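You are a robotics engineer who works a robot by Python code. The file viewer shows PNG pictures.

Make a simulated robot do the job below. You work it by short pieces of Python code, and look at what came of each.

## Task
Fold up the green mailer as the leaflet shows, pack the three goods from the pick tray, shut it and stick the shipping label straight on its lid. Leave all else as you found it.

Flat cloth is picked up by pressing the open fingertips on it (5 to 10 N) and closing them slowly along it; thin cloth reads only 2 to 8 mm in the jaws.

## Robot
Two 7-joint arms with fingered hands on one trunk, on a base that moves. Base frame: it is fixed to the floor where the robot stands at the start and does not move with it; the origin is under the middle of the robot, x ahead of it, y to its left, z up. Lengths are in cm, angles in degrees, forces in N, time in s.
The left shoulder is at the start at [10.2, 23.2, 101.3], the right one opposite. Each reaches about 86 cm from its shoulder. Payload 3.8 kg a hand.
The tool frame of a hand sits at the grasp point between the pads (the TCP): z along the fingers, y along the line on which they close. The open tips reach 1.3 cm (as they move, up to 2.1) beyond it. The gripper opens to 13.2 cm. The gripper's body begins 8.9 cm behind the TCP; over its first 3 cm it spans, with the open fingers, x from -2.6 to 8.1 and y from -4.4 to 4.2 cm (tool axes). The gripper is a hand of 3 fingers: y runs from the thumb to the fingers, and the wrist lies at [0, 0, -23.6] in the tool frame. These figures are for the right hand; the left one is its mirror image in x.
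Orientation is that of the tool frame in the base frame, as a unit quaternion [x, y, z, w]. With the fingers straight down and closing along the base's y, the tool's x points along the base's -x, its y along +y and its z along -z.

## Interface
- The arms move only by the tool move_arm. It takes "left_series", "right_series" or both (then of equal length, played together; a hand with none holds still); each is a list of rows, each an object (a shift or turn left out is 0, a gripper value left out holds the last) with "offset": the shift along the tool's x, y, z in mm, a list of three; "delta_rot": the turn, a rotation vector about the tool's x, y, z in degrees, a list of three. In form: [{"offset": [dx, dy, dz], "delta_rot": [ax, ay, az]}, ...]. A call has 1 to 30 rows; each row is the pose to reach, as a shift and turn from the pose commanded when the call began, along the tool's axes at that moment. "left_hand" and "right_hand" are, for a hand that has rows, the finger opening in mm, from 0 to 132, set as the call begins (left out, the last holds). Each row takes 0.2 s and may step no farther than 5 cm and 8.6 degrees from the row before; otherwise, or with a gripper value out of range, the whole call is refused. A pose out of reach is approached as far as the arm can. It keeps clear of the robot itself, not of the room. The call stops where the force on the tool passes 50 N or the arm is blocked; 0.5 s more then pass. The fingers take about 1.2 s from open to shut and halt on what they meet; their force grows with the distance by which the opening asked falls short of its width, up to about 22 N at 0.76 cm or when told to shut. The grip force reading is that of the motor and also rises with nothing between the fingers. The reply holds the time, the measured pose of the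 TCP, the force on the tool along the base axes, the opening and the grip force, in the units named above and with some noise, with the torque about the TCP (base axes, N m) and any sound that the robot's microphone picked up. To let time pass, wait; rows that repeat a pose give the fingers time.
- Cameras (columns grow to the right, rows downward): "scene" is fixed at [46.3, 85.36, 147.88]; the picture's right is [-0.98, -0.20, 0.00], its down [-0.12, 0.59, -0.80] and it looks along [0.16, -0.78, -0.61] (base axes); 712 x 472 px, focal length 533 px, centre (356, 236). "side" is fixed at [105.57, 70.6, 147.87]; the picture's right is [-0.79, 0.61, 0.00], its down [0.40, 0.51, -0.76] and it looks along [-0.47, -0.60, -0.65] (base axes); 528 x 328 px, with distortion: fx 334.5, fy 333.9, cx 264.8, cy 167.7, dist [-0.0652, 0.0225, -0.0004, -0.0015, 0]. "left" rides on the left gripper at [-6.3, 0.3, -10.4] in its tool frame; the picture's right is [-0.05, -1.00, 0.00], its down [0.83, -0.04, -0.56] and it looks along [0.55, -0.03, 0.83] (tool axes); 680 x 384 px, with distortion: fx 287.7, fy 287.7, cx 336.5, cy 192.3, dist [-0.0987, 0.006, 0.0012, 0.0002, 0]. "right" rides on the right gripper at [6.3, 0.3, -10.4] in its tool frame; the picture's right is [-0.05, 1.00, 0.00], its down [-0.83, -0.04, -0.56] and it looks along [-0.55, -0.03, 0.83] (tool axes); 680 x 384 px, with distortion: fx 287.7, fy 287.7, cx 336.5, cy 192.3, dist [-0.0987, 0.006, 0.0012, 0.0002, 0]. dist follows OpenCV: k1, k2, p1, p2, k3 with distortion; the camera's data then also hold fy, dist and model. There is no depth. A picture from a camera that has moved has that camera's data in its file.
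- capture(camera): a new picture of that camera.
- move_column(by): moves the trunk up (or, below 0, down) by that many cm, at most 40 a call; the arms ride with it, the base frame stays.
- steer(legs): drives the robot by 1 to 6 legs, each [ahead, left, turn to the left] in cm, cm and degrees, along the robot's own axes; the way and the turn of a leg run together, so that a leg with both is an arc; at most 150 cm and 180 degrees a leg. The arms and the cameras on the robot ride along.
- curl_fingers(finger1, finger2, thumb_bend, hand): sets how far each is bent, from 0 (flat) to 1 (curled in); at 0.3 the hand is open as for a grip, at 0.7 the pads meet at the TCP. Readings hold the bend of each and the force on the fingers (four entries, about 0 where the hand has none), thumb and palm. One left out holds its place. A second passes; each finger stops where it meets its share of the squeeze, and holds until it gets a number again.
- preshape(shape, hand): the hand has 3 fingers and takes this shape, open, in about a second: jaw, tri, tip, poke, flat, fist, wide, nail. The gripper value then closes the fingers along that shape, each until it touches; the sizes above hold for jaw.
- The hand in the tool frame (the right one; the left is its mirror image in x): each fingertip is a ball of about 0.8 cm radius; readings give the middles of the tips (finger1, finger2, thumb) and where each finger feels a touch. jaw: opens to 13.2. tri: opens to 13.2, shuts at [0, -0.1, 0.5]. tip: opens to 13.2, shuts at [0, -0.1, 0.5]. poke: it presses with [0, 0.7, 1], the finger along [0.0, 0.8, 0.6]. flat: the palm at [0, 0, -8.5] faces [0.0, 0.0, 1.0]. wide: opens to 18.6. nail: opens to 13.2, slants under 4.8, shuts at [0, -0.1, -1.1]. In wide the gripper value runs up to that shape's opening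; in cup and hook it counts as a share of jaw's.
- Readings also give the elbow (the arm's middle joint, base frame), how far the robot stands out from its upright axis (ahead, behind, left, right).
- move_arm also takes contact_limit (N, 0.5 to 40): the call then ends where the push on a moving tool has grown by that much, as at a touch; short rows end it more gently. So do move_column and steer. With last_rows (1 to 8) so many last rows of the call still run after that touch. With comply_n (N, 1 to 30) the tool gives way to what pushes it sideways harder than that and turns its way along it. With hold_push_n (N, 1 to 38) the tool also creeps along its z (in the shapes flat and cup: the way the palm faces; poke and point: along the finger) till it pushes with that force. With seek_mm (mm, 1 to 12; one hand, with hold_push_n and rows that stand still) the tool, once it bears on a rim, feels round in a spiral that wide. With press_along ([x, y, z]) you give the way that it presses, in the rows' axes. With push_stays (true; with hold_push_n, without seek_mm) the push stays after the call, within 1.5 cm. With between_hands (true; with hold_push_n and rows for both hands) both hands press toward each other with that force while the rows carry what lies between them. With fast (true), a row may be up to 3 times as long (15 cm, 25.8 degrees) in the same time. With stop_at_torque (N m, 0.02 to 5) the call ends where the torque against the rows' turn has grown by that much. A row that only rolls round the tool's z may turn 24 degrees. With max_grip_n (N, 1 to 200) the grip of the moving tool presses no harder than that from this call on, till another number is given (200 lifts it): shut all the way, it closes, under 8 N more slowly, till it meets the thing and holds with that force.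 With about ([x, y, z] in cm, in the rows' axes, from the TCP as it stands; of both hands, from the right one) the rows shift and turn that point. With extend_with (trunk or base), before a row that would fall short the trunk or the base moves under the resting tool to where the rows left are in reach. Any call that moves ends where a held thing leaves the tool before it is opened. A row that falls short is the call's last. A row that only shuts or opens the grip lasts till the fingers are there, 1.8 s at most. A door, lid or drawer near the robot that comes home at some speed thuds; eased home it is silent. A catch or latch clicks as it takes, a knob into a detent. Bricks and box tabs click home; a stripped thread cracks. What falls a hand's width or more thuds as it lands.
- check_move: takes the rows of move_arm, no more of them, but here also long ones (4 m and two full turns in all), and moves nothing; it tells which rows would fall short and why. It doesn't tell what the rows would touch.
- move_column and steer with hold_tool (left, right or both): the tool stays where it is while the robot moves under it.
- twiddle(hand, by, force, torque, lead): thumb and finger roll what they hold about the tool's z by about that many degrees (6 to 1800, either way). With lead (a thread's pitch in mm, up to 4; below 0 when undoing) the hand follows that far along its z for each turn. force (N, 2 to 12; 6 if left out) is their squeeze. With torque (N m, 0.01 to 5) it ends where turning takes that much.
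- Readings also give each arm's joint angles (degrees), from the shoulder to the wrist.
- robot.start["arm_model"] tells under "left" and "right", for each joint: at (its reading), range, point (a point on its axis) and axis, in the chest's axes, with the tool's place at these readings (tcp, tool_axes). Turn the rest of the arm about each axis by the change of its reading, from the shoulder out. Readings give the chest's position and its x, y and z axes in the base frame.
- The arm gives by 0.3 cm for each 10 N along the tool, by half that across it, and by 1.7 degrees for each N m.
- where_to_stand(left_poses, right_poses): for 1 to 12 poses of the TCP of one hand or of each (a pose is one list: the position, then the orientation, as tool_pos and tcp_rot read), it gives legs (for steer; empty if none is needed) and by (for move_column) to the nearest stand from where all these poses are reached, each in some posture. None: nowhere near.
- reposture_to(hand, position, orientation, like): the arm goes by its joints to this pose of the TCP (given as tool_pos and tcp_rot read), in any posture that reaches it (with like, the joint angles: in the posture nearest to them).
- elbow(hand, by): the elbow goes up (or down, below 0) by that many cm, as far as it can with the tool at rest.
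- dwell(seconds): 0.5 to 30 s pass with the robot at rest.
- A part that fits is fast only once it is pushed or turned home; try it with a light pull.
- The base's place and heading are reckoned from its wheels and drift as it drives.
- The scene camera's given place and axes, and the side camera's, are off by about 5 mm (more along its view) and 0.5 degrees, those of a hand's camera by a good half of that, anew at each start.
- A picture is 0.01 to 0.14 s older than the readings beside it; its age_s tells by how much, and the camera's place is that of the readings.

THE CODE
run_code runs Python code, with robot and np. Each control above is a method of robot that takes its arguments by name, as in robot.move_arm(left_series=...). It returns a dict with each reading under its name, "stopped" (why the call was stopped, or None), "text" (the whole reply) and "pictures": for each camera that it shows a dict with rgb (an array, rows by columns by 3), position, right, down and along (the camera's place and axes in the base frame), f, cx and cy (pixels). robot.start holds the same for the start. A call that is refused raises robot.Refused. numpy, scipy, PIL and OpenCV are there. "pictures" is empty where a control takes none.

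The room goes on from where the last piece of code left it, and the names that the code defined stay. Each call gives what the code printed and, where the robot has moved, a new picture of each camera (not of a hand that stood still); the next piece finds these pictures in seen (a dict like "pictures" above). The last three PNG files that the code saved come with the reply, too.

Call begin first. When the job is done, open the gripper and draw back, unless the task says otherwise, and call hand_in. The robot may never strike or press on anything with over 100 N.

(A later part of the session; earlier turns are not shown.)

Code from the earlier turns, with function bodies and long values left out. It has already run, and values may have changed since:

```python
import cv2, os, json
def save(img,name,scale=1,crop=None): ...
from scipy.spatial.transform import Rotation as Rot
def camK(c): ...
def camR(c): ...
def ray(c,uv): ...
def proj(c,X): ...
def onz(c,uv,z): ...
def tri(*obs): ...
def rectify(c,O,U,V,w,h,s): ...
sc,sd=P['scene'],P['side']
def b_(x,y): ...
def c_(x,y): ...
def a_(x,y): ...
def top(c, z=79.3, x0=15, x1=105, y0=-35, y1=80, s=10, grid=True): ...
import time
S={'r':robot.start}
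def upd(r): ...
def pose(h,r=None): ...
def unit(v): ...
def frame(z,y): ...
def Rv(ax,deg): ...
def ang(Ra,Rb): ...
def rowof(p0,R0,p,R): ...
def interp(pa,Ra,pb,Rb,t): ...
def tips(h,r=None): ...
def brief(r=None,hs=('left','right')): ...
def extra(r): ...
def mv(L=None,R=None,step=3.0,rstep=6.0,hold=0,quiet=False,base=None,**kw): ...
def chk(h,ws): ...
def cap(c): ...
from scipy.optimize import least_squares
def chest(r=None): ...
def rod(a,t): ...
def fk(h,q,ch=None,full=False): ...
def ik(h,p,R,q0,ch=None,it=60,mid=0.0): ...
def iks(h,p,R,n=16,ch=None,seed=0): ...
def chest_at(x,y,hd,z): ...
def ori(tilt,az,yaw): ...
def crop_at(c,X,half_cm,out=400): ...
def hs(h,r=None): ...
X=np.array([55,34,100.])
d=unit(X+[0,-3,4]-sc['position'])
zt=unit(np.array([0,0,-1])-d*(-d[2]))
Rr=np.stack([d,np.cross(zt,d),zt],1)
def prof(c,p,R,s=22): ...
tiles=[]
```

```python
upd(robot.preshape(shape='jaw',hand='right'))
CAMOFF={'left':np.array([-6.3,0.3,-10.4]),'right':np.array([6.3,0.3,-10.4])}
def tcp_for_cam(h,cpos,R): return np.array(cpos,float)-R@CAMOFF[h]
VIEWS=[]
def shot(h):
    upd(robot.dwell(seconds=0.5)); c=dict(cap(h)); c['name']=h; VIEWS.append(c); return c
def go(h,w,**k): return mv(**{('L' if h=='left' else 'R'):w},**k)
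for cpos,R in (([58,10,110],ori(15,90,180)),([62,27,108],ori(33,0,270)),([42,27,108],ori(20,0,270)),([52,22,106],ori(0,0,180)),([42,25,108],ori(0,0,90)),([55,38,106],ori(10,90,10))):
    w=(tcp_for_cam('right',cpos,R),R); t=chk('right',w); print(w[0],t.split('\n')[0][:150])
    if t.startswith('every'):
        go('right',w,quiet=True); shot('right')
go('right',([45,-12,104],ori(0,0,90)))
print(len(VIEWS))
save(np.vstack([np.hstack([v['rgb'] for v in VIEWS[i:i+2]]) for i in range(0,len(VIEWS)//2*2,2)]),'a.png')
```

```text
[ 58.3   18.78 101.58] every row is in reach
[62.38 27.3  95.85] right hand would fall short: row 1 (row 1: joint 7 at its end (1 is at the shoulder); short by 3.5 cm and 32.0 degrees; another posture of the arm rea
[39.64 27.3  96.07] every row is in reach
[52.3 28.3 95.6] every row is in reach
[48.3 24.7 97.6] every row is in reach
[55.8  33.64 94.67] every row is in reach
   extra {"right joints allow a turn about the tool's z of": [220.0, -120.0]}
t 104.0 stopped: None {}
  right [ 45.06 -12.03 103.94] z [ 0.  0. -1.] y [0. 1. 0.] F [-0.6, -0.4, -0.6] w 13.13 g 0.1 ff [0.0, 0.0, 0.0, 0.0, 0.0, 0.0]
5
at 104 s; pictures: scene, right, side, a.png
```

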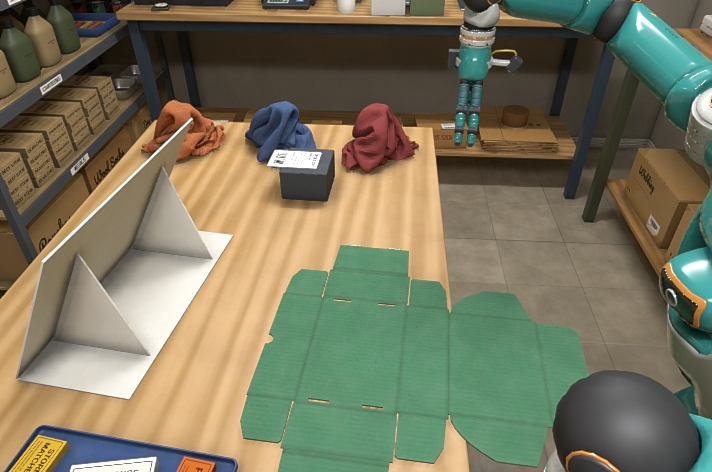

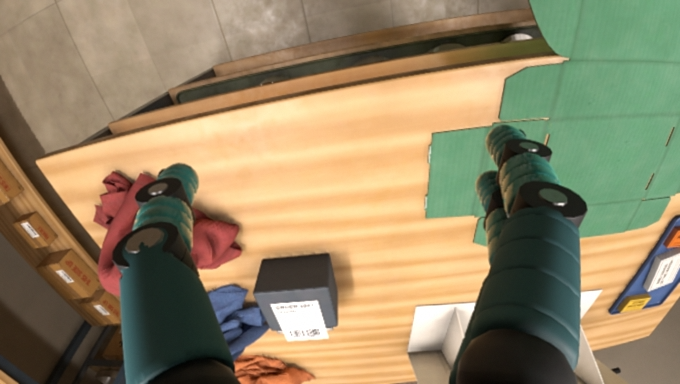

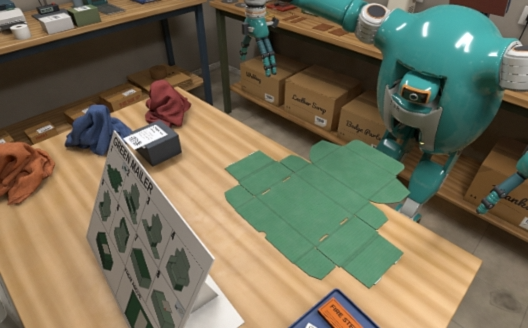

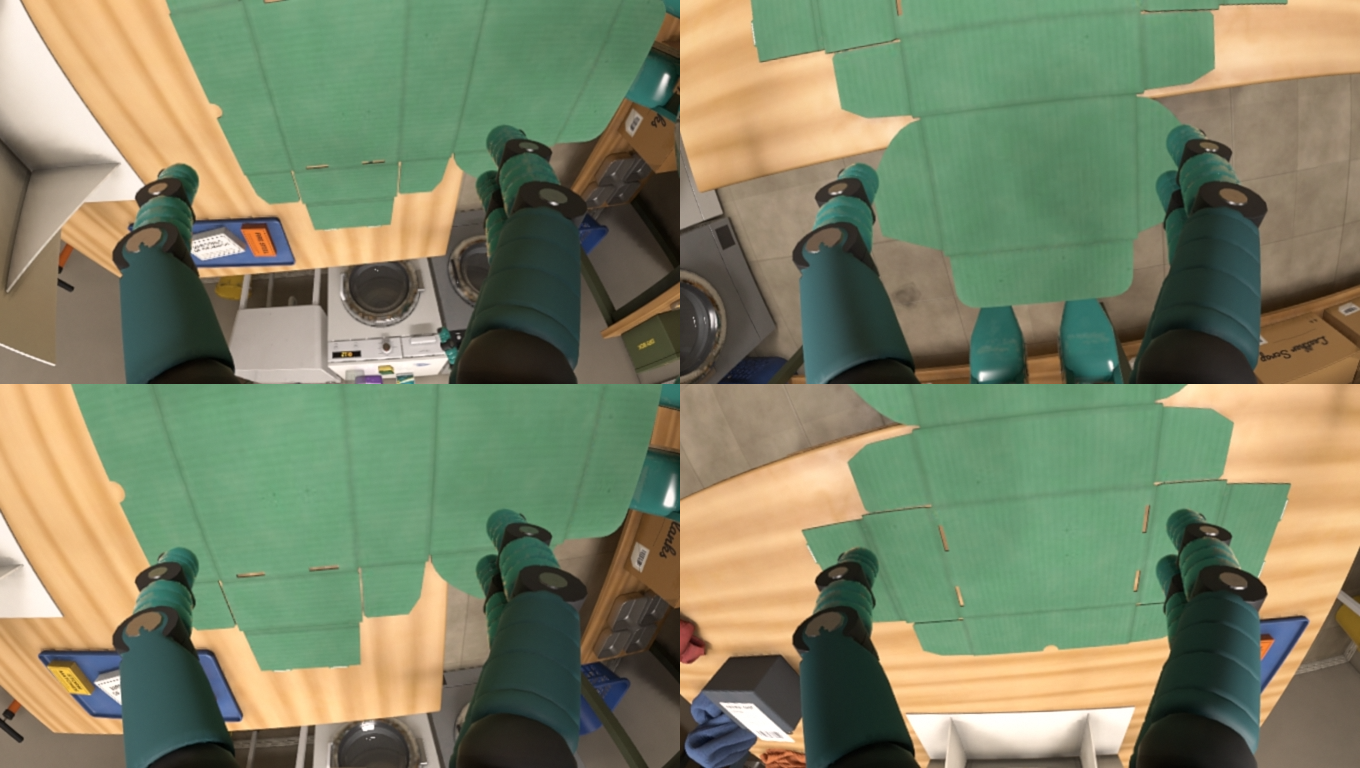

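```python
shot('right')
for cpos,R in (([58,45,108],ori(0,0,180)),([60,40,108],ori(28,-90,180)),([64,27,110],ori(33,0,90)),([58,18,104],ori(33,0,90)),([42,27,108],ori(25,0,90)),([58,22,106],ori(10,-90,20)),([66,40,108],ori(10,0,90))):
    w=(tcp_for_cam('left',cpos,R),R); t=chk('left',w); print(w[0],t.split('\n')[0][:150])
    if t.startswith('every'):
        go('left',w,quiet=True); shot('left')
go('left',([36,66,98],ori(0,0,150)))
for nm in ('scene','side'):
    c=dict(cap(nm)); c['name']=nm; VIEWS.append(c)
print(len(VIEWS))
save(top(VIEWS[8],79.3,40,76,-3,58,22),'a.png')
save(top(VIEWS[10],79.3,17,52,-3,58,22),'b.png')
```

```text
[58.3 38.7 97.6] every row is in reach
[ 60.3   29.55 101.78] every row is in reach
[64.38 26.7  97.85] every row is in reach
[58.38 17.7  91.85] every row is in reach
[40.69 26.7  95.91] every row is in reach
[55.56 25.92 94.75] every row is in reach
[61.6  39.7  96.66] every row is in reach
   extra {"left joints allow a turn about the tool's z of": [170.0, -170.0]}
t 128.5 stopped: None {}
  left [36.07 65.86 97.71] z [ 0. -0. -1.] y [-0.87  0.49 -0.  ] F [0.4, -0.2, -0.1] w 13.13 g 0.0 ff [0.1, 0.0, 0.1, 0.0, 0.0, 0.1]
15
at 128 s; pictures: scene, side, a.png, b.png
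```

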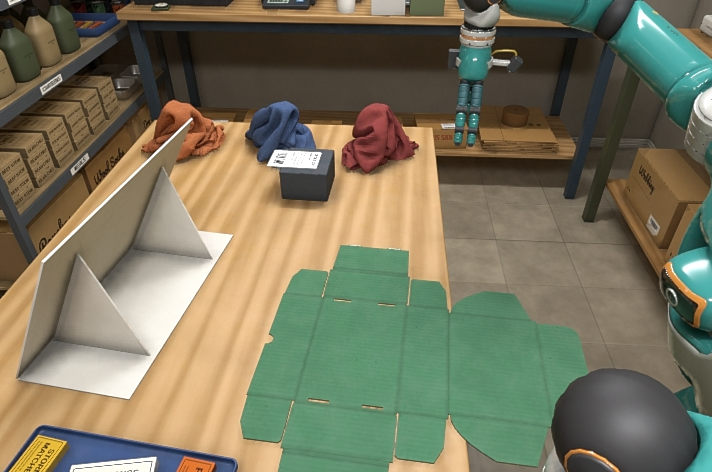

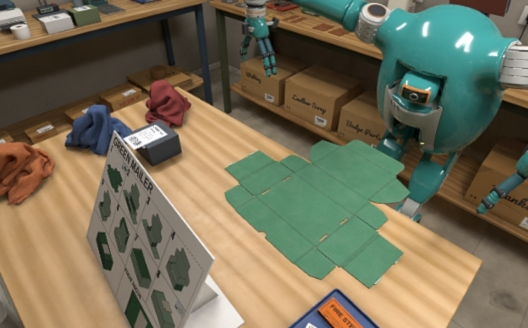

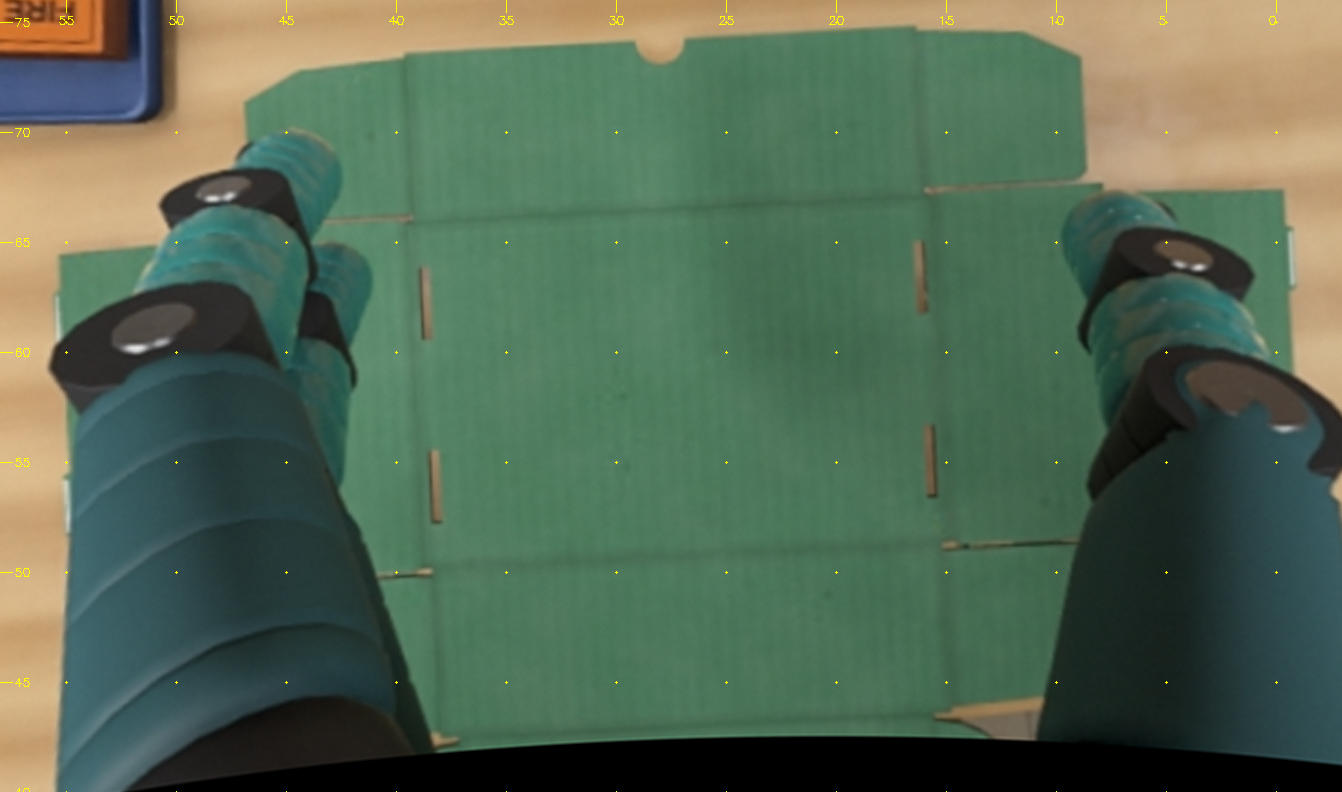

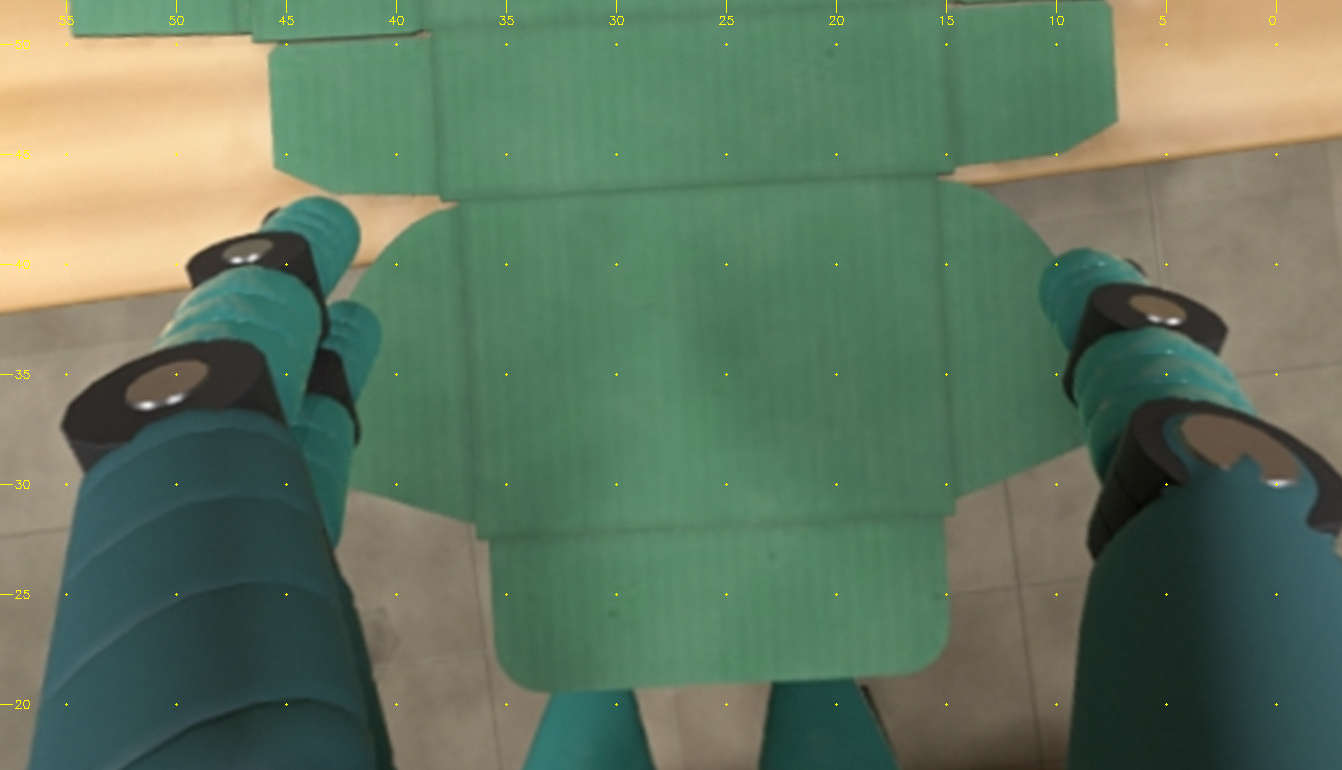

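```python
FM={'right':[[(112,384),(106,245),(130,188),(172,155),(206,166),(210,250),(246,384)],[(444,384),(474,290),(468,172),(480,120),(522,116),(560,142),(594,200),(588,384)]],
    'left':[[(78,384),(74,210),(112,150),(160,120),(192,130),(204,185),(195,280),(228,384)],[(458,384),(486,260),(480,172),(510,160),(560,190),(590,260),(584,384)]]}
def fmask(c):
    m=np.zeros(c['rgb'].shape[:2],np.uint8)
    for poly in FM.get(c['name'],[]): cv2.fillPoly(m,[np.array(poly,np.int32)],1)
    if c['name']=='scene': cv2.circle(m,(625,440),80,1,-1)
    return m
CORR={k:np.zeros(6) for k in ('left','right','scene','side')}
def corr(c,x=None,name=None):
    name=name or c['name']; x=CORR[name] if x is None else x
    R=camR(c).T; R2=R@Rot.from_rotvec(np.radians(x[3:])).as_matrix()
    d=dict(c); d['position']=np.array(c['position'])+R@x[:3]; d['right'],d['down'],d['along']=R2.T; d['name']=name; return d
# half outline (a,b): segments
G0=dict(fw=15.45,fwb=11.6,e1a=15.1,e1b=16.6,e2a=13.8,e2b=19.0,sa=7.45,sb=27.9,so=20.3,bw=-15.65,l=-31.1,lb=10.8,t=-38.3,tb=10.3,wb=17.2,w1=-23.,w2=-29.,w0=-30.4,sl=11.3,sla=4.2,slh=1.6)
GK=list(G0)
def segs(g):
    s=[((g['fw'],1.6),(g['fw'],11.2)),((g['fw']-.25,12),(g['e1a'],g['e1b'])),((g['e1a'],g['e1b']),(g['e2a'],g['e2b'])),((g['e2a'],g['e2b']),(8.8,g['e2b'])),
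       ((g['sa'],20.8),(g['sa'],g['sb'])),((g['sa'],g['sb']),(5.9,g['sb'])),((2.5,g['sb']),(-2.5,g['sb'])),((-5.9,g['sb']),(-g['sa'],g['sb'])),((-g['sa'],g['sb']),(-g['sa'],20.8)),
       ((-8.8,g['e2b']),(-g['e2a'],g['e2b'])),((-g['e2a'],g['e2b']),(-g['e1a'],g['e1b'])),((-g['e1a'],g['e1b']),(-g['fw']+.25,13)),
       ((g['w1']-1,g['wb']),(g['w2'],g['wb'])),((g['w2'],g['wb']),(g['w0'],g['lb'])),((g['l']-.3,g['tb']),(g['t']+2.2,g['tb'])),((g['t'],g['tb']-2.2),(g['t'],0))]
    return s+[((q[0],-q[1]),(p[0],-p[1])) for p,q in s]
def b2w(bp,ab):
    ab=np.atleast_2d(ab); R=Rv([0,0,1],bp[3]); X=np.c_[ab,np.zeros(len(ab))] if ab.shape[1]==2 else ab
    return X@R.T+np.array(bp[:3])
def findedges(c,g,bp,rng):
    cc=corr(c); im=c['rgb'].astype(np.float32); f=(im[...,1]-im[...,0])/(im.sum(2)+30); m=fmask(c); H,W=m.shape; out=[]
    for si,(p,q) in enumerate(segs(g)):
        p=np.array(p);q=np.array(q);L=np.linalg.norm(q-p); n=np.array([-(q-p)[1],(q-p)[0]])/L; n=-n
        for t in np.arange(0.5,L-0.4,0.8)/L:
            o=np.linspace(-rng,rng,41); uv=proj(cc,b2w(bp,p+(q-p)*t+o[:,None]*n)).astype(np.float32)
            if uv.min()<2 or uv[:,0].max()>W-3 or uv[:,1].max()>H-3 or m[uv[:,1].astype(int),uv[:,0].astype(int)].any(): continue
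            v=cv2.remap(f,uv[None,:,0],uv[None,:,1],cv2.INTER_LINEAR)[0]
            a,b=v[:3].mean(),v[-3:].mean()
            if a<0.07 or b>0.01: continue
            k=np.argmax(v<(a+b)/2)
            if k<1: continue
            w=(v[k-1]-(a+b)/2)/(v[k-1]-v[k]); out.append((si,uv[k-1]*(1-w)+uv[k]*w))
    return out
g=dict(G0); bp=np.array([58.7,27.3,79.3,2.9]); NM=list(CORR)
for it,rng in enumerate((1.5,1.0,0.6,0.5)):
    OBS=[]
    for c in VIEWS:
        e=findedges(c,g,bp,rng)
        if e: OBS.append((c,np.array([a[0] for a in e]),np.array([camR(c)@ray(c,a[1])[1] for a in e])))
    def res(x,split=False):
        gg=dict(zip(GK,x[:len(GK)])); b=x[len(GK):len(GK)+4]; cs=x[len(GK)+4:].reshape(4,6); sg=np.array(segs(gg)); out=[]
        for c,si,d in OBS:
            cc=corr(c,cs[NM.index(c['name'])]); D=d@camR(cc); X=cc['position']+D*((b[2]-cc['position'][2])/D[:,2:3])
            ab=((X-b[:3])@Rv([0,0,1],b[3]))[:,:2]; p=sg[si,0];q=sg[si,1];t=(q-p)/np.linalg.norm(q-p,axis=1)[:,None]
            out.append((ab-p)[:,0]*t[:,1]-(ab-p)[:,1]*t[:,0])
        if split: return out
        sig=np.array([[.3]*3+[.3]*3]*2+[[1.]*3+[1.]*3]*2)
        return np.r_[np.concatenate(out)/0.15,(cs/sig).ravel(),(x[:len(GK)]-np.array(list(G0.values())))/1.0]
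    x=np.r_[list(g.values()),bp,np.concatenate([CORR[k] for k in NM])]
    x=least_squares(res,x,loss='soft_l1').x
    g=dict(zip(GK,x[:len(GK)])); bp=x[len(GK):len(GK)+4]; CORR=dict(zip(NM,x[len(GK)+4:].reshape(4,6)))
print(bp,CORR,{k:round(v,2) for k,v in g.items()})
print([(c['name'],len(o),round(float(np.std(o)),2)) for (c,_,_),o in zip(OBS,res(x,True))])
def flatview(c,bp,s=20):
    R=Rv([0,0,1],bp[3]); return rectify(corr(c),b2w(bp,[17,30])[0],-R[:,1],-R[:,0],60,57,s)
ims=[];
for c in VIEWS[:13]:
    cm=dict(c); cm['rgb']=np.dstack([c['rgb'],(1-fmask(c))*255]).astype(np.uint8); v=flatview(cm,bp).astype(float); v[v[...,3]<250]=np.nan; ims.append(v[...,:3])
import warnings; warnings.simplefilter('ignore')
med=np.nan_to_num(np.nanmedian(ims,0)).astype(np.uint8).copy()
for a in range(-40,18,5):
    for b in range(-30,31,5): cv2.circle(med,((30-b)*20,(17-a)*20),2,(255,255,0),-1)
save(med,'a.png')
```

```text
[58.8  27.36 80.28  3.08] {'left': array([-0.07, -0.27, -0.02, -0.31, -0.25, -0.02]), 'right': array([-0.07,  0.06, -0.5 , -0.34, -0.07,  0.12]), 'scene': array([-0.69, -0.31, -0.45,  0.29, -0.06,  0.05]), 'side': array([ 0.22, -0.81, -0.52, -0.57, -0.29,  0.39])} {'fw': np.float64(15.13), 'fwb': np.float64(11.6), 'e1a': np.float64(14.6), 'e1b': np.float64(16.05), 'e2a': np.float64(13.37), 'e2b': np.float64(18.51), 'sa': np.float64(7.18), 'sb': np.float64(27.12), 'so': np.float64(20.3), 'bw': np.float64(-15.65), 'l': np.float64(-31.1), 'lb': np.float64(10.58), 't': np.float64(-37.15), 'tb': np.float64(10.09), 'wb': np.float64(17.21), 'w1': np.float64(-23.0), 'w2': np.float64(-27.31), 'w0': np.float64(-29.61), 'sl': np.float64(11.3), 'sla': np.float64(4.2), 'slh': np.float64(1.6)}
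[('right', 80, 0.05), ('right', 57, 0.07), ('right', 62, 0.09), ('right', 81, 0.07), ('right', 70, 0.07), ('right', 52, 0.04), ('left', 98, 0.06), ('left', 77, 0.08), ('left', 52, 0.09), ('left', 62, 0.08), ('left', 63, 0.07), ('left', 67, 0.07), ('left', 74, 0.07), ('scene', 121, 0.04), ('side', 123, 0.06)]
at 128 s; pictures: a.png
```

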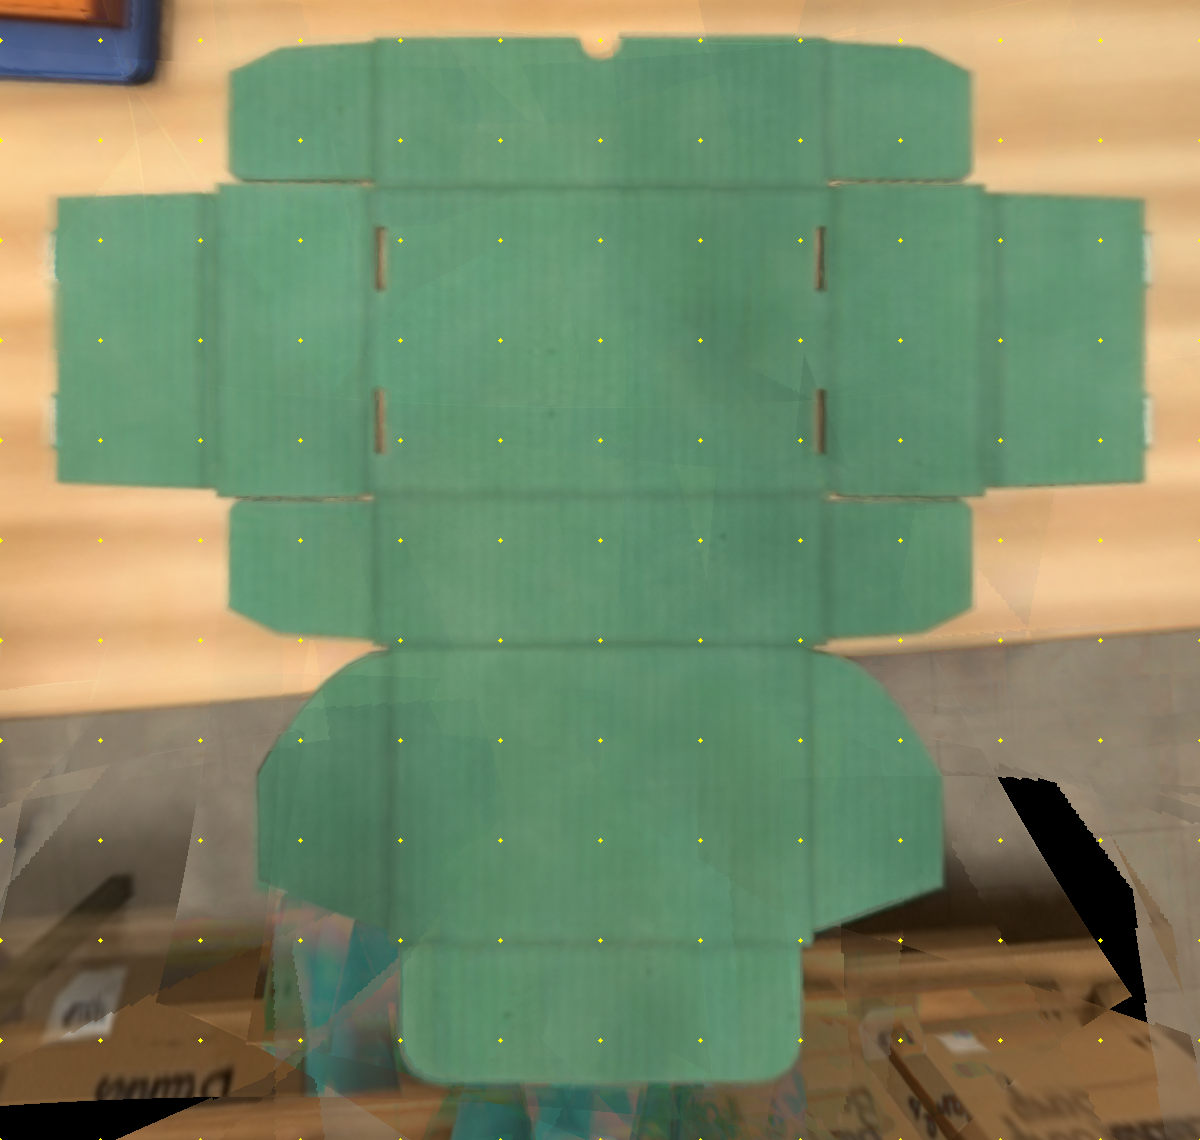

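```python
lib=r'''
from matplotlib.path import Path as MPath
'''
def sym(pts): return pts+[(a,-b) for a,b in pts[::-1]]
PAN={}  # name: (parent, hinge point, outward normal, polygon)
PAN['base']=(None,None,None,sym([(7.67,11.5),(-7.67,11.5)]))
PAN['F']=('base',(7.67,0),(1,0),sym([(7.67,11.27),(15.1,11.27)]))
PAN['B']=('base',(-7.67,0),(-1,0),sym([(-7.67,11.27),(-15.25,11.27)]))
PAN['L']=('B',(-15.25,0),(-1,0),sym([(-15.25,10.55),(-30.15,10.55)]))
PAN['T']=('L',(-30.15,0),(-1,0),sym([(-30.15,10.0),(-35.3,10.0),(-36.6,9.4),(-37.15,8.0)]))
for s,n in ((1,'p'),(-1,'m')):
    PAN['EF'+n]=('F',(0,s*11.27),(0,s),[(8.0,s*11.27),(14.9,s*11.27),(14.6,s*16.05),(13.4,s*18.52),(8.5,s*18.52),(8.0,s*18.1)])
    PAN['EB'+n]=('B',(0,s*11.27),(0,s),[(-8.0,s*11.27),(-14.9,s*11.27),(-14.6,s*16.05),(-13.4,s*18.52),(-8.5,s*18.52),(-8.0,s*18.1)])
    PAN['W'+n]=('L',(0,s*10.55),(0,s),[(-15.5,s*10.55),(-16.1,s*12.4),(-17.4,s*14.1),(-21.7,s*17.1),(-27.3,s*17.1),(-29.6,s*10.55)])
    PAN['S'+n]=('base',(0,s*11.5),(0,s),[(7.75,s*11.5),(7.75,s*19.15),(-7.75,s*19.15),(-7.75,s*11.5)])
    PAN['R'+n]=('S'+n,(0,s*19.15),(0,s),[(7.4,s*19.15),(7.4,s*19.85),(-7.4,s*19.85),(-7.4,s*19.15)])
    PAN['I'+n]=('R'+n,(0,s*19.85),(0,s),[(7.4,s*19.85),(7.1,s*27.15),(-7.1,s*27.15),(-7.4,s*19.85)])
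BX=dict(x=58.8,y=27.36,z=80.15,yaw=3.08,rx=0.,ry=0.,**{k:0. for k in PAN if k!='base'})
def boxT(B):
    R0=Rv([0,0,1],B['yaw'])@Rv([0,1,0],B['ry'])@Rv([1,0,0],B['rx']); T={'base':(R0,np.array([B['x'],B['y'],B['z']]))}
    for k,(par,hp,n,poly) in PAN.items():
        if par is None: continue
        Rp,tp=T[par]; hp=np.array([*hp,0.]); Rk=rod(np.array([n[1],-n[0],0.]),np.radians(B[k]))
        T[k]=(Rp@Rk,tp+Rp@(hp-Rk@hp))
    return T
POLY={k:np.c_[np.array(v[3],float),np.zeros(len(v[3]))] for k,v in PAN.items()}
def pw(B,k,a,b,n=0.):
    R,t=boxT(B)[k]; return R@np.array([a,b,n])+t
def bw(a,b,z=0.,B=None): return pw(B or BX,'base',a,b,z)
def bR(B=None): return Rv([0,0,1],(B or BX)['yaw'])
def polydist(q,poly):
    """q: n x 2; distance outside the convex polygon (0 inside), closest points"""
    A=poly[:,:2];E=np.roll(A,-1,0)-A; D=q[:,None]-A[None]
    cr=E[None,:,0]*D[...,1]-E[None,:,1]*D[...,0]; ins=(cr>=0).all(1)|(cr<=0).all(1)
    t=np.clip((D*E).sum(2)/(E*E).sum(1),0,1); d=np.linalg.norm(D-t[...,None]*E,axis=2).min(1); d[ins]=0
    return d
# finger profiles by tip y (tool frame, cm)
TH={'y':[0.8,2.9,4.9,7.43],'pip':[(4.15,-4.0),(5.3,-4.4),(6.1,-4.8),(5.8,-4.7)],'dip':[(2.0,-1.35),(3.65,-1.45),(5.2,-1.6),(7.1,-1.5)]}
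FI={'y':[0.8,2.67,4.7,7.38],'pip':[(4.0,-4.0),(5.1,-4.3),(5.9,-4.8),(5.9,-4.8)],'dip':[(2.55,-0.8),(4.25,-1.0),(5.8,-1.3),(7.1,-1.5)]}
def handsph(h,p,R,w=0.,q=None,arm=True):
    """spheres of a hand (jaw shape, opening w cm or (finger tip y, thumb tip y))"""
    sx=1 if h=='right' else -1; out=[]; lab=[]
    fy,ty=(w/2+.8,w/2+.8) if np.isscalar(w) else w
    def seg(a,b,r,l,n=4):
        for t in np.linspace(0,1,n): out.append([*(np.array(a)*(1-t)+np.array(b)*t),r]); lab.append(l)
    for l,x,sg,Tb,y in (('f1',1.2*sx,1,FI,fy),('f2',-1.2*sx,1,FI,fy),('th',0,-1,TH,ty)):
        pi=[np.interp(y,Tb['y'],[v[i] for v in Tb['pip']]) for i in (0,1)]; di=[np.interp(y,Tb['y'],[v[i] for v in Tb['dip']]) for i in (0,1)]
        P0=(x,sg*2.9,-8.9);P1=(x,sg*pi[0],pi[1]);P2=(x,sg*di[0],di[1]);P3=(x,sg*y,0.5)
        seg(P0,P1,1.1 if l=='th' else 0.95,l+'prox',6);seg(P1,P2,0.88,l+'mid');seg(P2,np.array(P2)*.35+np.array(P3)*.65,0.8,l+'dist',2); out.append([*P3,0.8]);lab.append(l+'tip')
    seg((0,-2,-10.8),(0,2,-10.8),2.6,'palm',3);seg((0,-1.2,-13),(0,1.2,-13),2.8,'palm',2)
    for x in (-1.6,1.6): seg((x,-3.2,-9.8),(x,3.2,-9.8),1.2,'palm',4)
    seg((0,0,-16),(0,0,-23.6),3.5,'wrist');seg((3*sx,0,-11.5),(5.5*sx,0,-11.5),1.0,'cam',3);out.append([6.7*sx,0,-11.2,1.8]);lab.append('cam')
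    o=np.array(out); o[:,:3]=o[:,:3]@R.T+p
    if arm and q is not None:
        pts=fk(h,q,None,True)[2]; ex=[[*(pts[5]*(1-t)+pts[3]*t),3.8+1.7*t] for t in np.linspace(0,1,9)]; lab+=['fore']*9
        ex+=[[*(pts[3]*(1-t)+pts[1]*t),5.8] for t in np.linspace(0,1,7)]; lab+=['upper']*7
        o=np.vstack([o,ex])
    return o,lab
def cursph(h,r=None):
    r=r or S['r']; t=r[h+'_fingertips']; return handsph(h,*pose(h,r),w=((t[0][1]+t[1][1])/2,-t[2][1]),q=r[h+'_joint angles'])
ZT=80.0
def tabx(y): return 45.0-0.115*y   # near edge of the table (refined later)
def clear(sl,B,thr=1.0,skip=()):
    o,lab=sl; T=boxT(B); res=[]
    for k in PAN:
        if k in skip: continue
        R,t=T[k]; q=(o[:,:3]-t)@R; d=np.hypot(polydist(q[:,:2],POLY[k]),q[:,2])-o[:,3]-0.08; i=d.argmin()
        if d[i]<thr: res.append((k,lab[i],round(float(d[i]),1)))
    if 'table' not in skip:
        d=np.hypot(np.maximum(tabx(o[:,1])-o[:,0],0),np.maximum(np.maximum(o[:,2]-ZT,ZT-4-o[:,2]),0))-o[:,3]; i=d.argmin()
        if d[i]<thr: res.append(('table',lab[i],round(float(d[i]),1)))
    return res
def hhclear(a,b):
    d=np.linalg.norm(a[0][:,None,:3]-b[0][None,:,:3],axis=2)-a[0][:,3:4]-b[0][None,:,3]; i,j=np.unravel_index(d.argmin(),d.shape); return a[1][i],b[1][j],round(float(d[i,j]),1)
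def visible(c,X,B,own,sph):
    o=np.array(c['position']); D=X-o; vis=np.ones(len(X),bool); T=boxT(B)
    for k in PAN:
        R,t=T[k]; ol=(o-t)@R; Dl=D@R; s=-ol[2]/np.where(abs(Dl[:,2])<1e-6,1e-6,Dl[:,2]); q=ol[None,:2]+s[:,None]*Dl[:,:2]
        L=np.linalg.norm(D,axis=1); vis&=~((s>0)&((1-s)*L>0.35)&(polydist(q,POLY[k])==0)&(own!=k))
    if sph is not None:
        L=np.linalg.norm(D,axis=1); U=D/L[:,None]; C=sph[:,:3]-o; s=U@C.T; d2=(C*C).sum(1)[None]-s*s
        ok=np.linalg.norm(C,axis=1)>sph[:,3]+2.0
        vis&=~((d2<(sph[None,:,3]*1.08+0.15)**2)&(s>0)&(s<L[:,None]+0.5)&ok[None]).any(1)
    return vis
def edgepts(ds=0.7):
    own=[];P_=[];D_=[]
    for k,poly in POLY.items():
        for a,b in zip(poly,np.roll(poly,-1,0)):
            L=np.linalg.norm(b-a)
            if L<1: continue
            n=max(int(L/ds),1)
            for t in (np.arange(n)+.5)/n: own.append(k);P_.append(a+(b-a)*t);D_.append((b-a)/L)
    return np.array(own),np.array(P_),np.array(D_)
EO,EP,ED=edgepts()
def edgeworld(B):
    T=boxT(B); X=np.zeros_like(EP); D=np.zeros_like(EP)
    for k in PAN:
        m=EO==k; R,t=T[k]; X[m]=EP[m]@R.T+t; D[m]=ED[m]@R.T
    return X,D
def allsph(): return np.vstack([cursph('left')[0],cursph('right')[0]])
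def grab(names=('scene','side','left','right')):
    sp=allsph(); out=[]
    for n in names:
        c=corr(cap(n),name=n); c['sph']=sp; out.append(c)
    return out
def overlay(c,B,scale=2,crop=None,pts=None,showhand=False):
    im=cv2.resize(c['rgb'],None,fx=scale,fy=scale,interpolation=cv2.INTER_CUBIC); X,_=edgeworld(B); v=visible(c,X,B,EO,c.get('sph')); uv=proj(c,X)
    for (u,w),ok in zip(uv,v):
        if ok and u>-100: cv2.circle(im,(int((u+.5)*scale),int((w+.5)*scale)),1,(255,255,0),-1)
    if pts is not None:
        for u,w in proj(c,pts): cv2.circle(im,(int((u+.5)*scale),int((w+.5)*scale)),4,(255,0,0),1)
    if showhand:
        for s in c['sph']:
            u,w=proj(c,s[:3])[0]; d=(s[:3]-c['position'])@c['along']
            if u>-100 and d>8: cv2.circle(im,(int((u+.5)*scale),int((w+.5)*scale)),int(s[3]*c['f']/d*scale),(255,0,255),1)
    if crop is not None: im=im[int(crop[1]*scale):int(crop[3]*scale),int(crop[0]*scale):int(crop[2]*scale)]
    return im
def fitbox(cs,B,free,rngs=(7,5,3,2.5),prior=None,only=None,verbose=True):
    B=dict(B); B0=dict(B)
    G=[]
    for c in cs:
        im=cv2.GaussianBlur(c['rgb'].astype(np.float32),(0,0),0.7); s=im.sum(2)+30
        G.append(np.dstack([(im[...,1]-im[...,0])/s*4,(im[...,1]-im[...,2])/s*4,np.log(s)*0.8]))
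    for rng in rngs:
        X,D=edgeworld(B); obs=[]
        for c,Gi in zip(cs,G):
            uv=proj(c,X); H,W=c['rgb'].shape[:2]
            ok=visible(c,X,B,EO,c.get('sph'))&(uv[:,0]>4)&(uv[:,0]<W-5)&(uv[:,1]>4)&(uv[:,1]<H-5)
            if only is not None: ok&=np.isin(EO,only)
            idx=np.where(ok)[0]
            if len(idx)==0: continue
            t=proj(c,X[idx]+D[idx]*0.1)-uv[idx]; t/=np.linalg.norm(t,axis=1)[:,None]+1e-9; n=np.c_[-t[:,1],t[:,0]]
            k=1.0 if c['name'] in('scene','side') else 1.6
            o=np.arange(-rng*k,rng*k+.01,0.33); v=0
            for sh in (-1.5,0,1.5):
                q=(uv[idx][:,None]+o[None,:,None]*n[:,None]+sh*t[:,None]).astype(np.float32); v=v+cv2.remap(Gi,q[...,0],q[...,1],cv2.INTER_LINEAR)/3
            gr=np.linalg.norm(v[:,4:]-v[:,:-4],axis=2); oo=o[2:-2]; j=(np.sqrt(gr)*(1-0.4*(oo/(rng*k))**2)).argmax(1); st=gr[np.arange(len(j)),j]
            good=(st>0.07)&(j>0)&(j<len(oo)-1)
            obs.append((c,idx[good],(uv[idx]+oo[j][:,None]*n)[good],n[good],np.minimum(st[good]/0.25,1)))
        sig=np.array([(prior or {}).get(k,3. if k in 'xyz' else 25.) for k in free])
        def res(x,split=False):
            Bn=dict(B,**dict(zip(free,x))); Xn,_=edgeworld(Bn)
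            r=[((proj(c,Xn[i])-u)*n).sum(1)*w if len(i) else np.zeros(0) for c,i,u,n,w in obs]
            return r if split else np.r_[np.concatenate(r),(x-np.array([B0[k] for k in free]))/sig]
        x=least_squares(res,[B[k] for k in free],loss='cauchy',f_scale=max(rng/4,0.6),max_nfev=15).x; B.update(zip(free,map(float,x)))
    if verbose: print({k:round(B[k],1) for k in free},[(o[0]['name'],len(r),round(float(np.median(abs(r))),2)) for o,r in zip(obs,res(x,True)) if len(r)])
    return B
def show(cs,B=None,name='a.png',**k):
    B=B or BX; X,_=edgeworld(B); tiles=[]
    for c in cs:
        H,W=c['rgb'].shape[:2]; uv=proj(c,X); uv=uv[uv[:,0]>-5e3]
        if len(uv)==0: continue
        x0,y0=np.maximum(uv.min(0)-25,0); x1,y1=np.minimum(uv.max(0)+25,[W,H])
        if x1-x0<30 or y1-y0<30: continue
        s=min(760/(x1-x0),600/(y1-y0)); im=overlay(c,B,s,(x0,y0,x1,y1),**k); t=np.zeros((600,760,3),np.uint8); im=im[:600,:760]; t[:im.shape[0],:im.shape[1]]=im; tiles.append(t)
    if len(tiles)==3: tiles.append(np.zeros_like(tiles[0]))
    save(np.hstack(tiles) if len(tiles)<3 else np.vstack([np.hstack(tiles[:2]),np.hstack(tiles[2:])]),name)
cs=grab(); t0=time.time(); BX=fitbox(cs,BX,['x','y','z','yaw','B','L']); print(time.time()-t0)
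show(cs[:2],showhand=True)
print([onz(cs[0],uv,80) for uv in [(434,128),(441,220),(448,300),(467,465)]], onz(cs[1],(481,261),80))
```

```text
{'x': 58.8, 'y': 27.3, 'z': 80.3, 'yaw': 3.1, 'B': -1.1, 'L': 1.7} [('scene', 358, 0.18), ('side', 417, 0.18), ('left', 284, 0.35), ('right', 168, 0.21)]
1.119447946548462
[array([ 52.73, -58.97,  80.  ]), array([ 47.44, -12.76,  80.  ]), array([44.38, 12.57, 80.  ]), array([39.91, 44.4 , 80.  ])] [37.45 67.6  80.  ]
at 128 s; pictures: a.png
```

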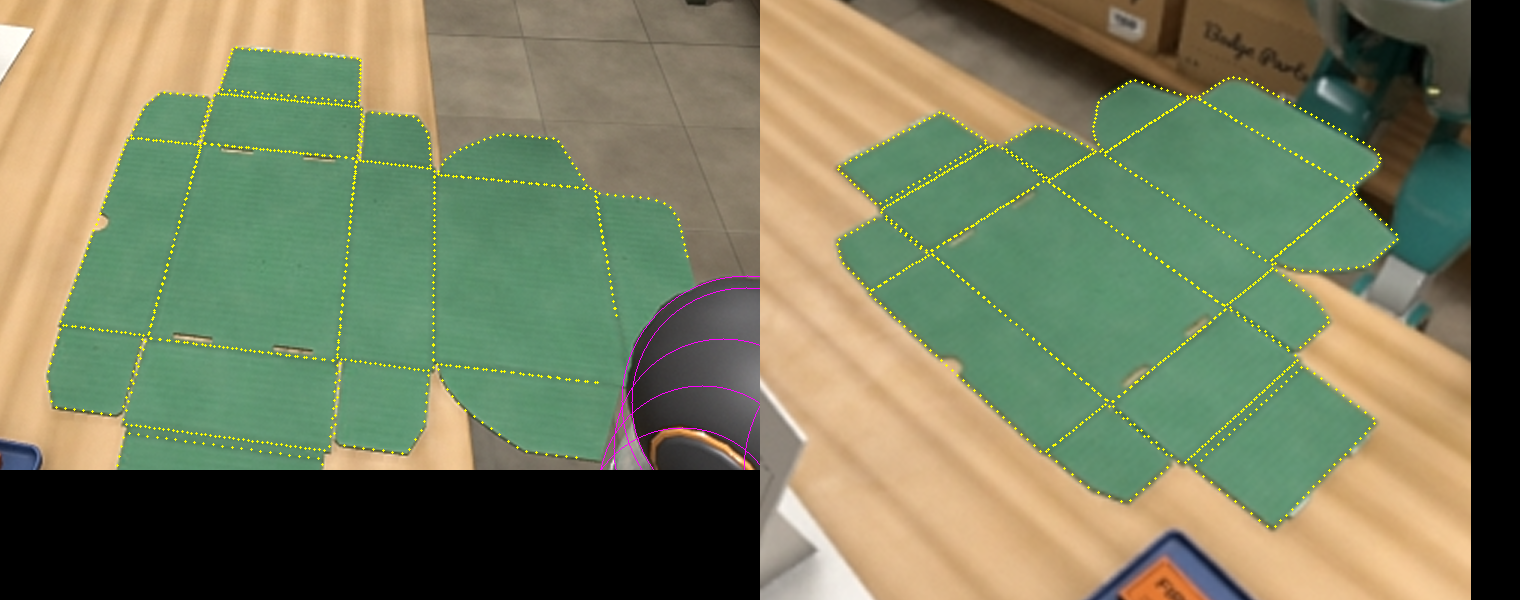

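```python
def tabx(y): return 45.7-0.123*y
def grip(h,w,n=2,**k):
    r=upd(robot.move_arm(**{h+'_series':[{}]*n,h+'_hand':w},**k)); return r
def lin(h,d,step=0.5,**k):
    p,R=pose(h); return go(h,(p+np.array(d,float),R),step=step,**k)
Rl=ori(0,0,93)
mv(L=[(bw(-1,0,14),Rl),(bw(-1,0,3.0),Rl)],left_hand=105,hold=2)
hs('left'); print(tips('left'))
r=lin('left',[0,0,-3],step=0.3,contact_limit=3); print(r['text']); print(tips('left'))
```

```text
extra {'left_mean force': [0.07, -0.15, -0.39], 'right_mean force': [0.05, -0.32, 0.08], "left joints allow a turn about the tool's z of": [130.0, -220.0]}
t 132.9 stopped: None {}
  left [57.54 26.99 83.34] z [-0.    0.01 -1.  ] y [-0.05  1.    0.01] F [-0.4, 0.5, -0.7] w 10.38 g 0.0 ff [0.0, 0.0, 0.0, 0.1, 0.0, 0.0]
left jaw w 10.38 bend [0.38, 0.38, 0.39] tips [[-1.28, 5.98, 0.51], [1.15, 6.09, 0.53], [-0.05, -6.17, 0.45]] ff [0.0, 0.0, 0.0, 0.1, 0.0, 0.0] g 0.0 {'left_mean force': [0.07, -0.15, -0.39], 'right_mean force': [0.05, -0.32, 0.08], "left joints allow a turn about the tool's z of": [130.0, -220.0]} None
[[58.52 33.03 82.86]
 [56.09 33.02 82.85]
 [57.9  20.83 82.85]]
   extra {"left joints allow a turn about the tool's z of": [130.0, -230.0], 'stopped in row 8 (left hand)': "the force on the tool changed by as much as was asked; the commanded pose now lies on the row's line, as far along as the tool got"}
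t 135.0 stopped: stopped in row 8 (left hand): the force on the tool changed by as much as was asked; the commanded pose now lies on the row's line, as far along as the tool got {}
  left [57.53 27.19 81.62] z [-0.    0.01 -1.  ] y [-0.05  1.    0.01] F [-0.6, -0.3, 0.6] w 10.39 g 0.1 ff [0.0, 0.0, 0.1, 0.1, 0.2, 0.0]
t: 135.0
left_tool_pos: [57.53, 27.19, 81.62]
left_tcp_rot: [-0.025, 1.0, 0.003, -0.002]
left_force: [-0.6, -0.3, 0.6]
left_ft_torque: [-0.01, 0.01, -0.01]
left_width: 10.39
left_grip_force: 0.1
left_shape: jaw
left_bend: [0.38, 0.38, 0.39]
left_finger forces: [0.0, 0.0, 0.1, 0.1, 0.2, 0.0]
left_fingertips: [[-1.25, 6.09, 0.46], [1.15, 6.09, 0.53], [-0.05, -6.17, 0.45]]
left_joint angles: [111.3, 21.5, -95.0, 51.8, -76.1, 74.3, -38.5]
left_elbow: [36.23, 46.56, 112.52]
right_tool_pos: [45.04, -12.03, 103.93]
right_tcp_rot: [0.002, 1.0, 0.001, 0.0]
right_force: [0.3, 0.5, 0.6]
right_ft_torque: [0.02, 0.0, -0.02]
right_width: 13.13
right_grip_force: 0.1
right_shape: jaw
right_bend: [0.3, 0.3, 0.3]
right_finger forces: [0.0, 0.0, 0.1, 0.0, 0.0, 0.0]
right_fingertips: [[1.18, 7.39, 0.51], [-1.23, 7.4, 0.52], [-0.02, -7.52, 0.34]]
right_joint angles: [96.2, 96.6, -56.8, 102.5, 106.3, -101.4, -54.3]
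right_elbow: [19.65, -26.39, 120.56]
left joints allow a turn about the tool's z of: [130.0, -230.0]
trunk travel left (down, up): [-42.0, 6.1]
robot x, y, heading: [-1.62, 25.14, 3.0]
stands out: [68.1, 28.0, 30.4, 59.8]
chest position: [0.87, 25.15, 112.14]
chest axes: [[0.9332, 0.0492, -0.356], [-0.0527, 0.9986, 0.0], [0.3555, 0.0188, 0.9345]]
stopped in row 8 (left hand): the force on the tool changed by as much as was asked; the commanded pose now lies on the row's line, as far along as the tool got
[[58.47 33.34 81.19]
 [56.08 33.22 81.13]
 [57.89 21.03 81.13]]
at 135 s; pictures: scene, left, side
```

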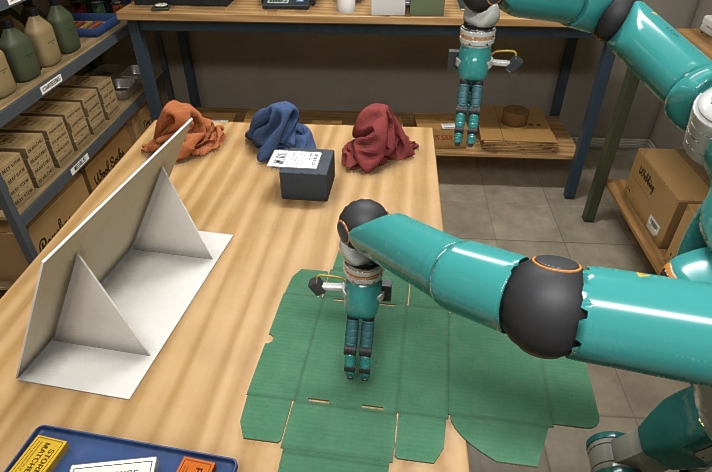

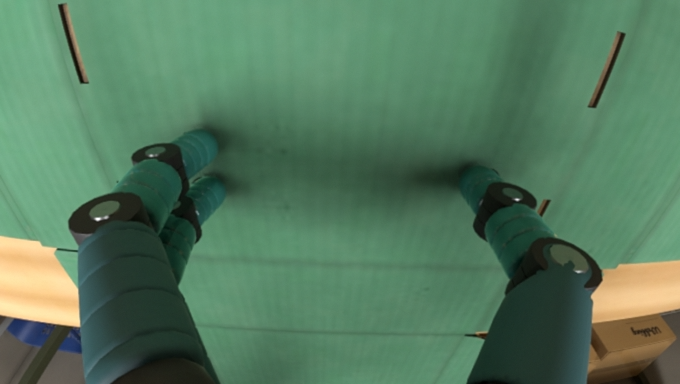

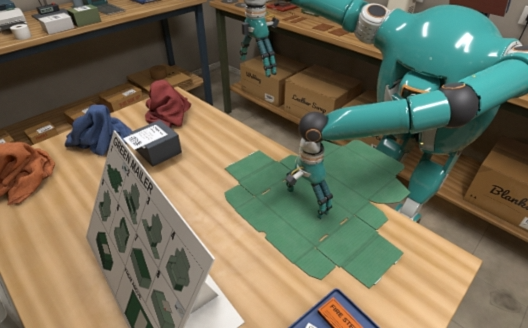

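```python
ZT=80.1; BX.update(z=80.25,B=0.,L=0.)
def press(h,n=10,rows=6,**k):
    r=upd(robot.move_arm(**{h+'_series':[{}]*rows},hold_push_n=n,push_stays=True,**k)); brief(r,(h,)); print('  ',{a:b for a,b in extra(r).items() if 'joints allow' not in a}); return r
press('left',10); hs('left')
def sim(h,ws,B=None,w=0.,q0=None,step=2.5,thr=1.0,skip=(),other=True,Bs=None,start=None):
    """follow waypoints with the arm model and report limits and clearances"""
    q=np.array(q0 if q0 is not None else S['r'][h+'_joint angles'],float); cur=start or pose(h); oh=cursph('left' if h=='right' else 'right') if other is True else other
    for i,wp in enumerate(ws):
        k=max(1,int(np.ceil(max(np.linalg.norm(wp[0]-cur[0])/step,ang(cur[1],wp[1])/8)))); worst={}; em=0; mm=999; hh=('','',99)
        for j in range(k):
            p,R=interp(*cur,*wp,(j+1)/k); q,e,m=ik(h,p,R,q,it=14,mid=0.5); em=max(em,e); mm=min(mm,m)
            sl=handsph(h,p,R,w,q)
            if Bs is None or j==k-1:
                for a,b,d in clear(sl,(Bs[i] if Bs else (B or BX)),thr,skip):
                    if d<worst.get(a,('',99))[1]: worst[a]=(b,d)
            if oh: 
                x=hhclear(sl,oh); hh=x if x[2]<hh[2] else hh
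        cur=wp; print(i,np.round(wp[0],1),'err %.1f margin %d'%(em,mm),np.round(q).astype(int),worst,hh if hh[2]<4 else '')
    return q
Rr=ori(103,58,148); tipoff=Rr@[0,0,0.5]
def lidpt(th,r=14.0,b=-2,gap=0.0):
    B=dict(BX,B=th,L=0.); return pw(B,'L',-7.67-r,b,-(1.0+1.2*np.cos(np.radians(th))+gap))-tipoff
W=[(np.array([38,-8,94.]),ori(50,58,125)),(np.array([32,-4,80.]),Rr),(np.array([32,0,75.5]),Rr),(lidpt(0,gap=2.5),Rr)]
q=sim('right',W)
ths=[0,15,30,45,60]
sim('right',[(lidpt(t),Rr) for t in ths],Bs=[dict(BX,B=t) for t in ths],q0=q,start=W[-1])
print(chk('right',W))
print([clear(cursph('left'),dict(BX,B=t),4) for t in (50,60,70)])
```

```text
t 136.4 stopped: None {}
  left [57.55 27.14 81.6 ] z [-0.    0.01 -1.  ] y [-0.05  1.    0.01] F [-2.0, 1.8, 11.0] w 10.61 g 0.0 ff [2.5, 3.3, 0.0, 0.1, 4.9, 0.1]
   {'left_mean force': [-1.19, 1.1, 9.42], 'left_still pressing with': 10, 'left_touch': [[-1.07, 6.54, 1.26], [1.2, 6.56, 1.37], [-0.04, -6.7, 1.24]], 'right_mean force': [-0.01, 0.0, 0.25]}
left jaw w 10.61 bend [0.38, 0.38, 0.38] tips [[-1.25, 6.09, 0.46], [1.15, 6.09, 0.53], [-0.05, -6.17, 0.45]] ff [2.5, 3.3, 0.0, 0.1, 4.9, 0.1] g 0.0 {'left_mean force': [-1.19, 1.1, 9.42], 'left_still pressing with': 10, 'left_touch': [[-1.07, 6.54, 1.26], [1.2, 6.56, 1.37], [-0.04, -6.7, 1.24]], 'right_mean force': [-0.01, 0.0, 0.25], "left joints allow a turn about the tool's z of": [130.0, -230.0]} None
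0 [38. -8. 94.] err 0.0 margin 15 [ 108  130 -111  125  148  -37 -144] {} 
1 [32. -4. 80.] err 37.3 margin 0 [ 165  147 -147  116  143  -56 -172] {} 
2 [32.   0.  75.5] err 44.3 margin 0 [ 167  147 -147  122  138  -49 -172] {} 
3 [37.1 23.7 75.4] err 102.2 margin 0 [ 154  138 -147  144   64   50 -161] {} 
0 [37.1 23.7 77.9] err 0.0 margin 5 [  85   35 -142  101   99   96 -123] {'L': ('f2tip', 0.2)} 
1 [37.  23.7 81.7] err 0.0 margin 14 [  78   49 -125  110   89   79 -127] {'L': ('f2tip', 0.4)} 
2 [37.9 23.7 85.4] err 0.0 margin 27 [  74   57 -113  117   87   68 -128] {'L': ('f2tip', 0.6)} 
3 [39.9 23.8 88.7] err 0.0 margin 23 [  72   61 -104  121   88   60 -127] {'L': ('thtip', 0.5)} 
4 [42.7 24.  91.5] err 0.0 margin 22 [  72   64  -97  121   90   54 -125] {'L': ('thtip', 0.2)} 
right hand would fall short: row 2, 3, 4 (row 2: joint 5, 7 at its end (1 is at the shoulder); short by 12.5 cm and 47.0 degrees; another posture of the arm reaches the last pose; with extend_with the robot looks for a place from which the rows are in reach)
right fingertips at the last pose, as now bent (base frame): [[31.3, 28.3, 74.4], [31.0, 27.8, 76.7], [43.7, 20.1, 75.5]]
[[('base', 'thtip', -0.1), ('table', 'thtip', 0.2)], [('base', 'thtip', -0.1), ('table', 'thtip', 0.2)], [('base', 'thtip', -0.1), ('L', 'fore', 3.8), ('T', 'fore', 0.6), ('table', 'thtip', 0.2)]]
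at 136 s; pictures: scene, side
```

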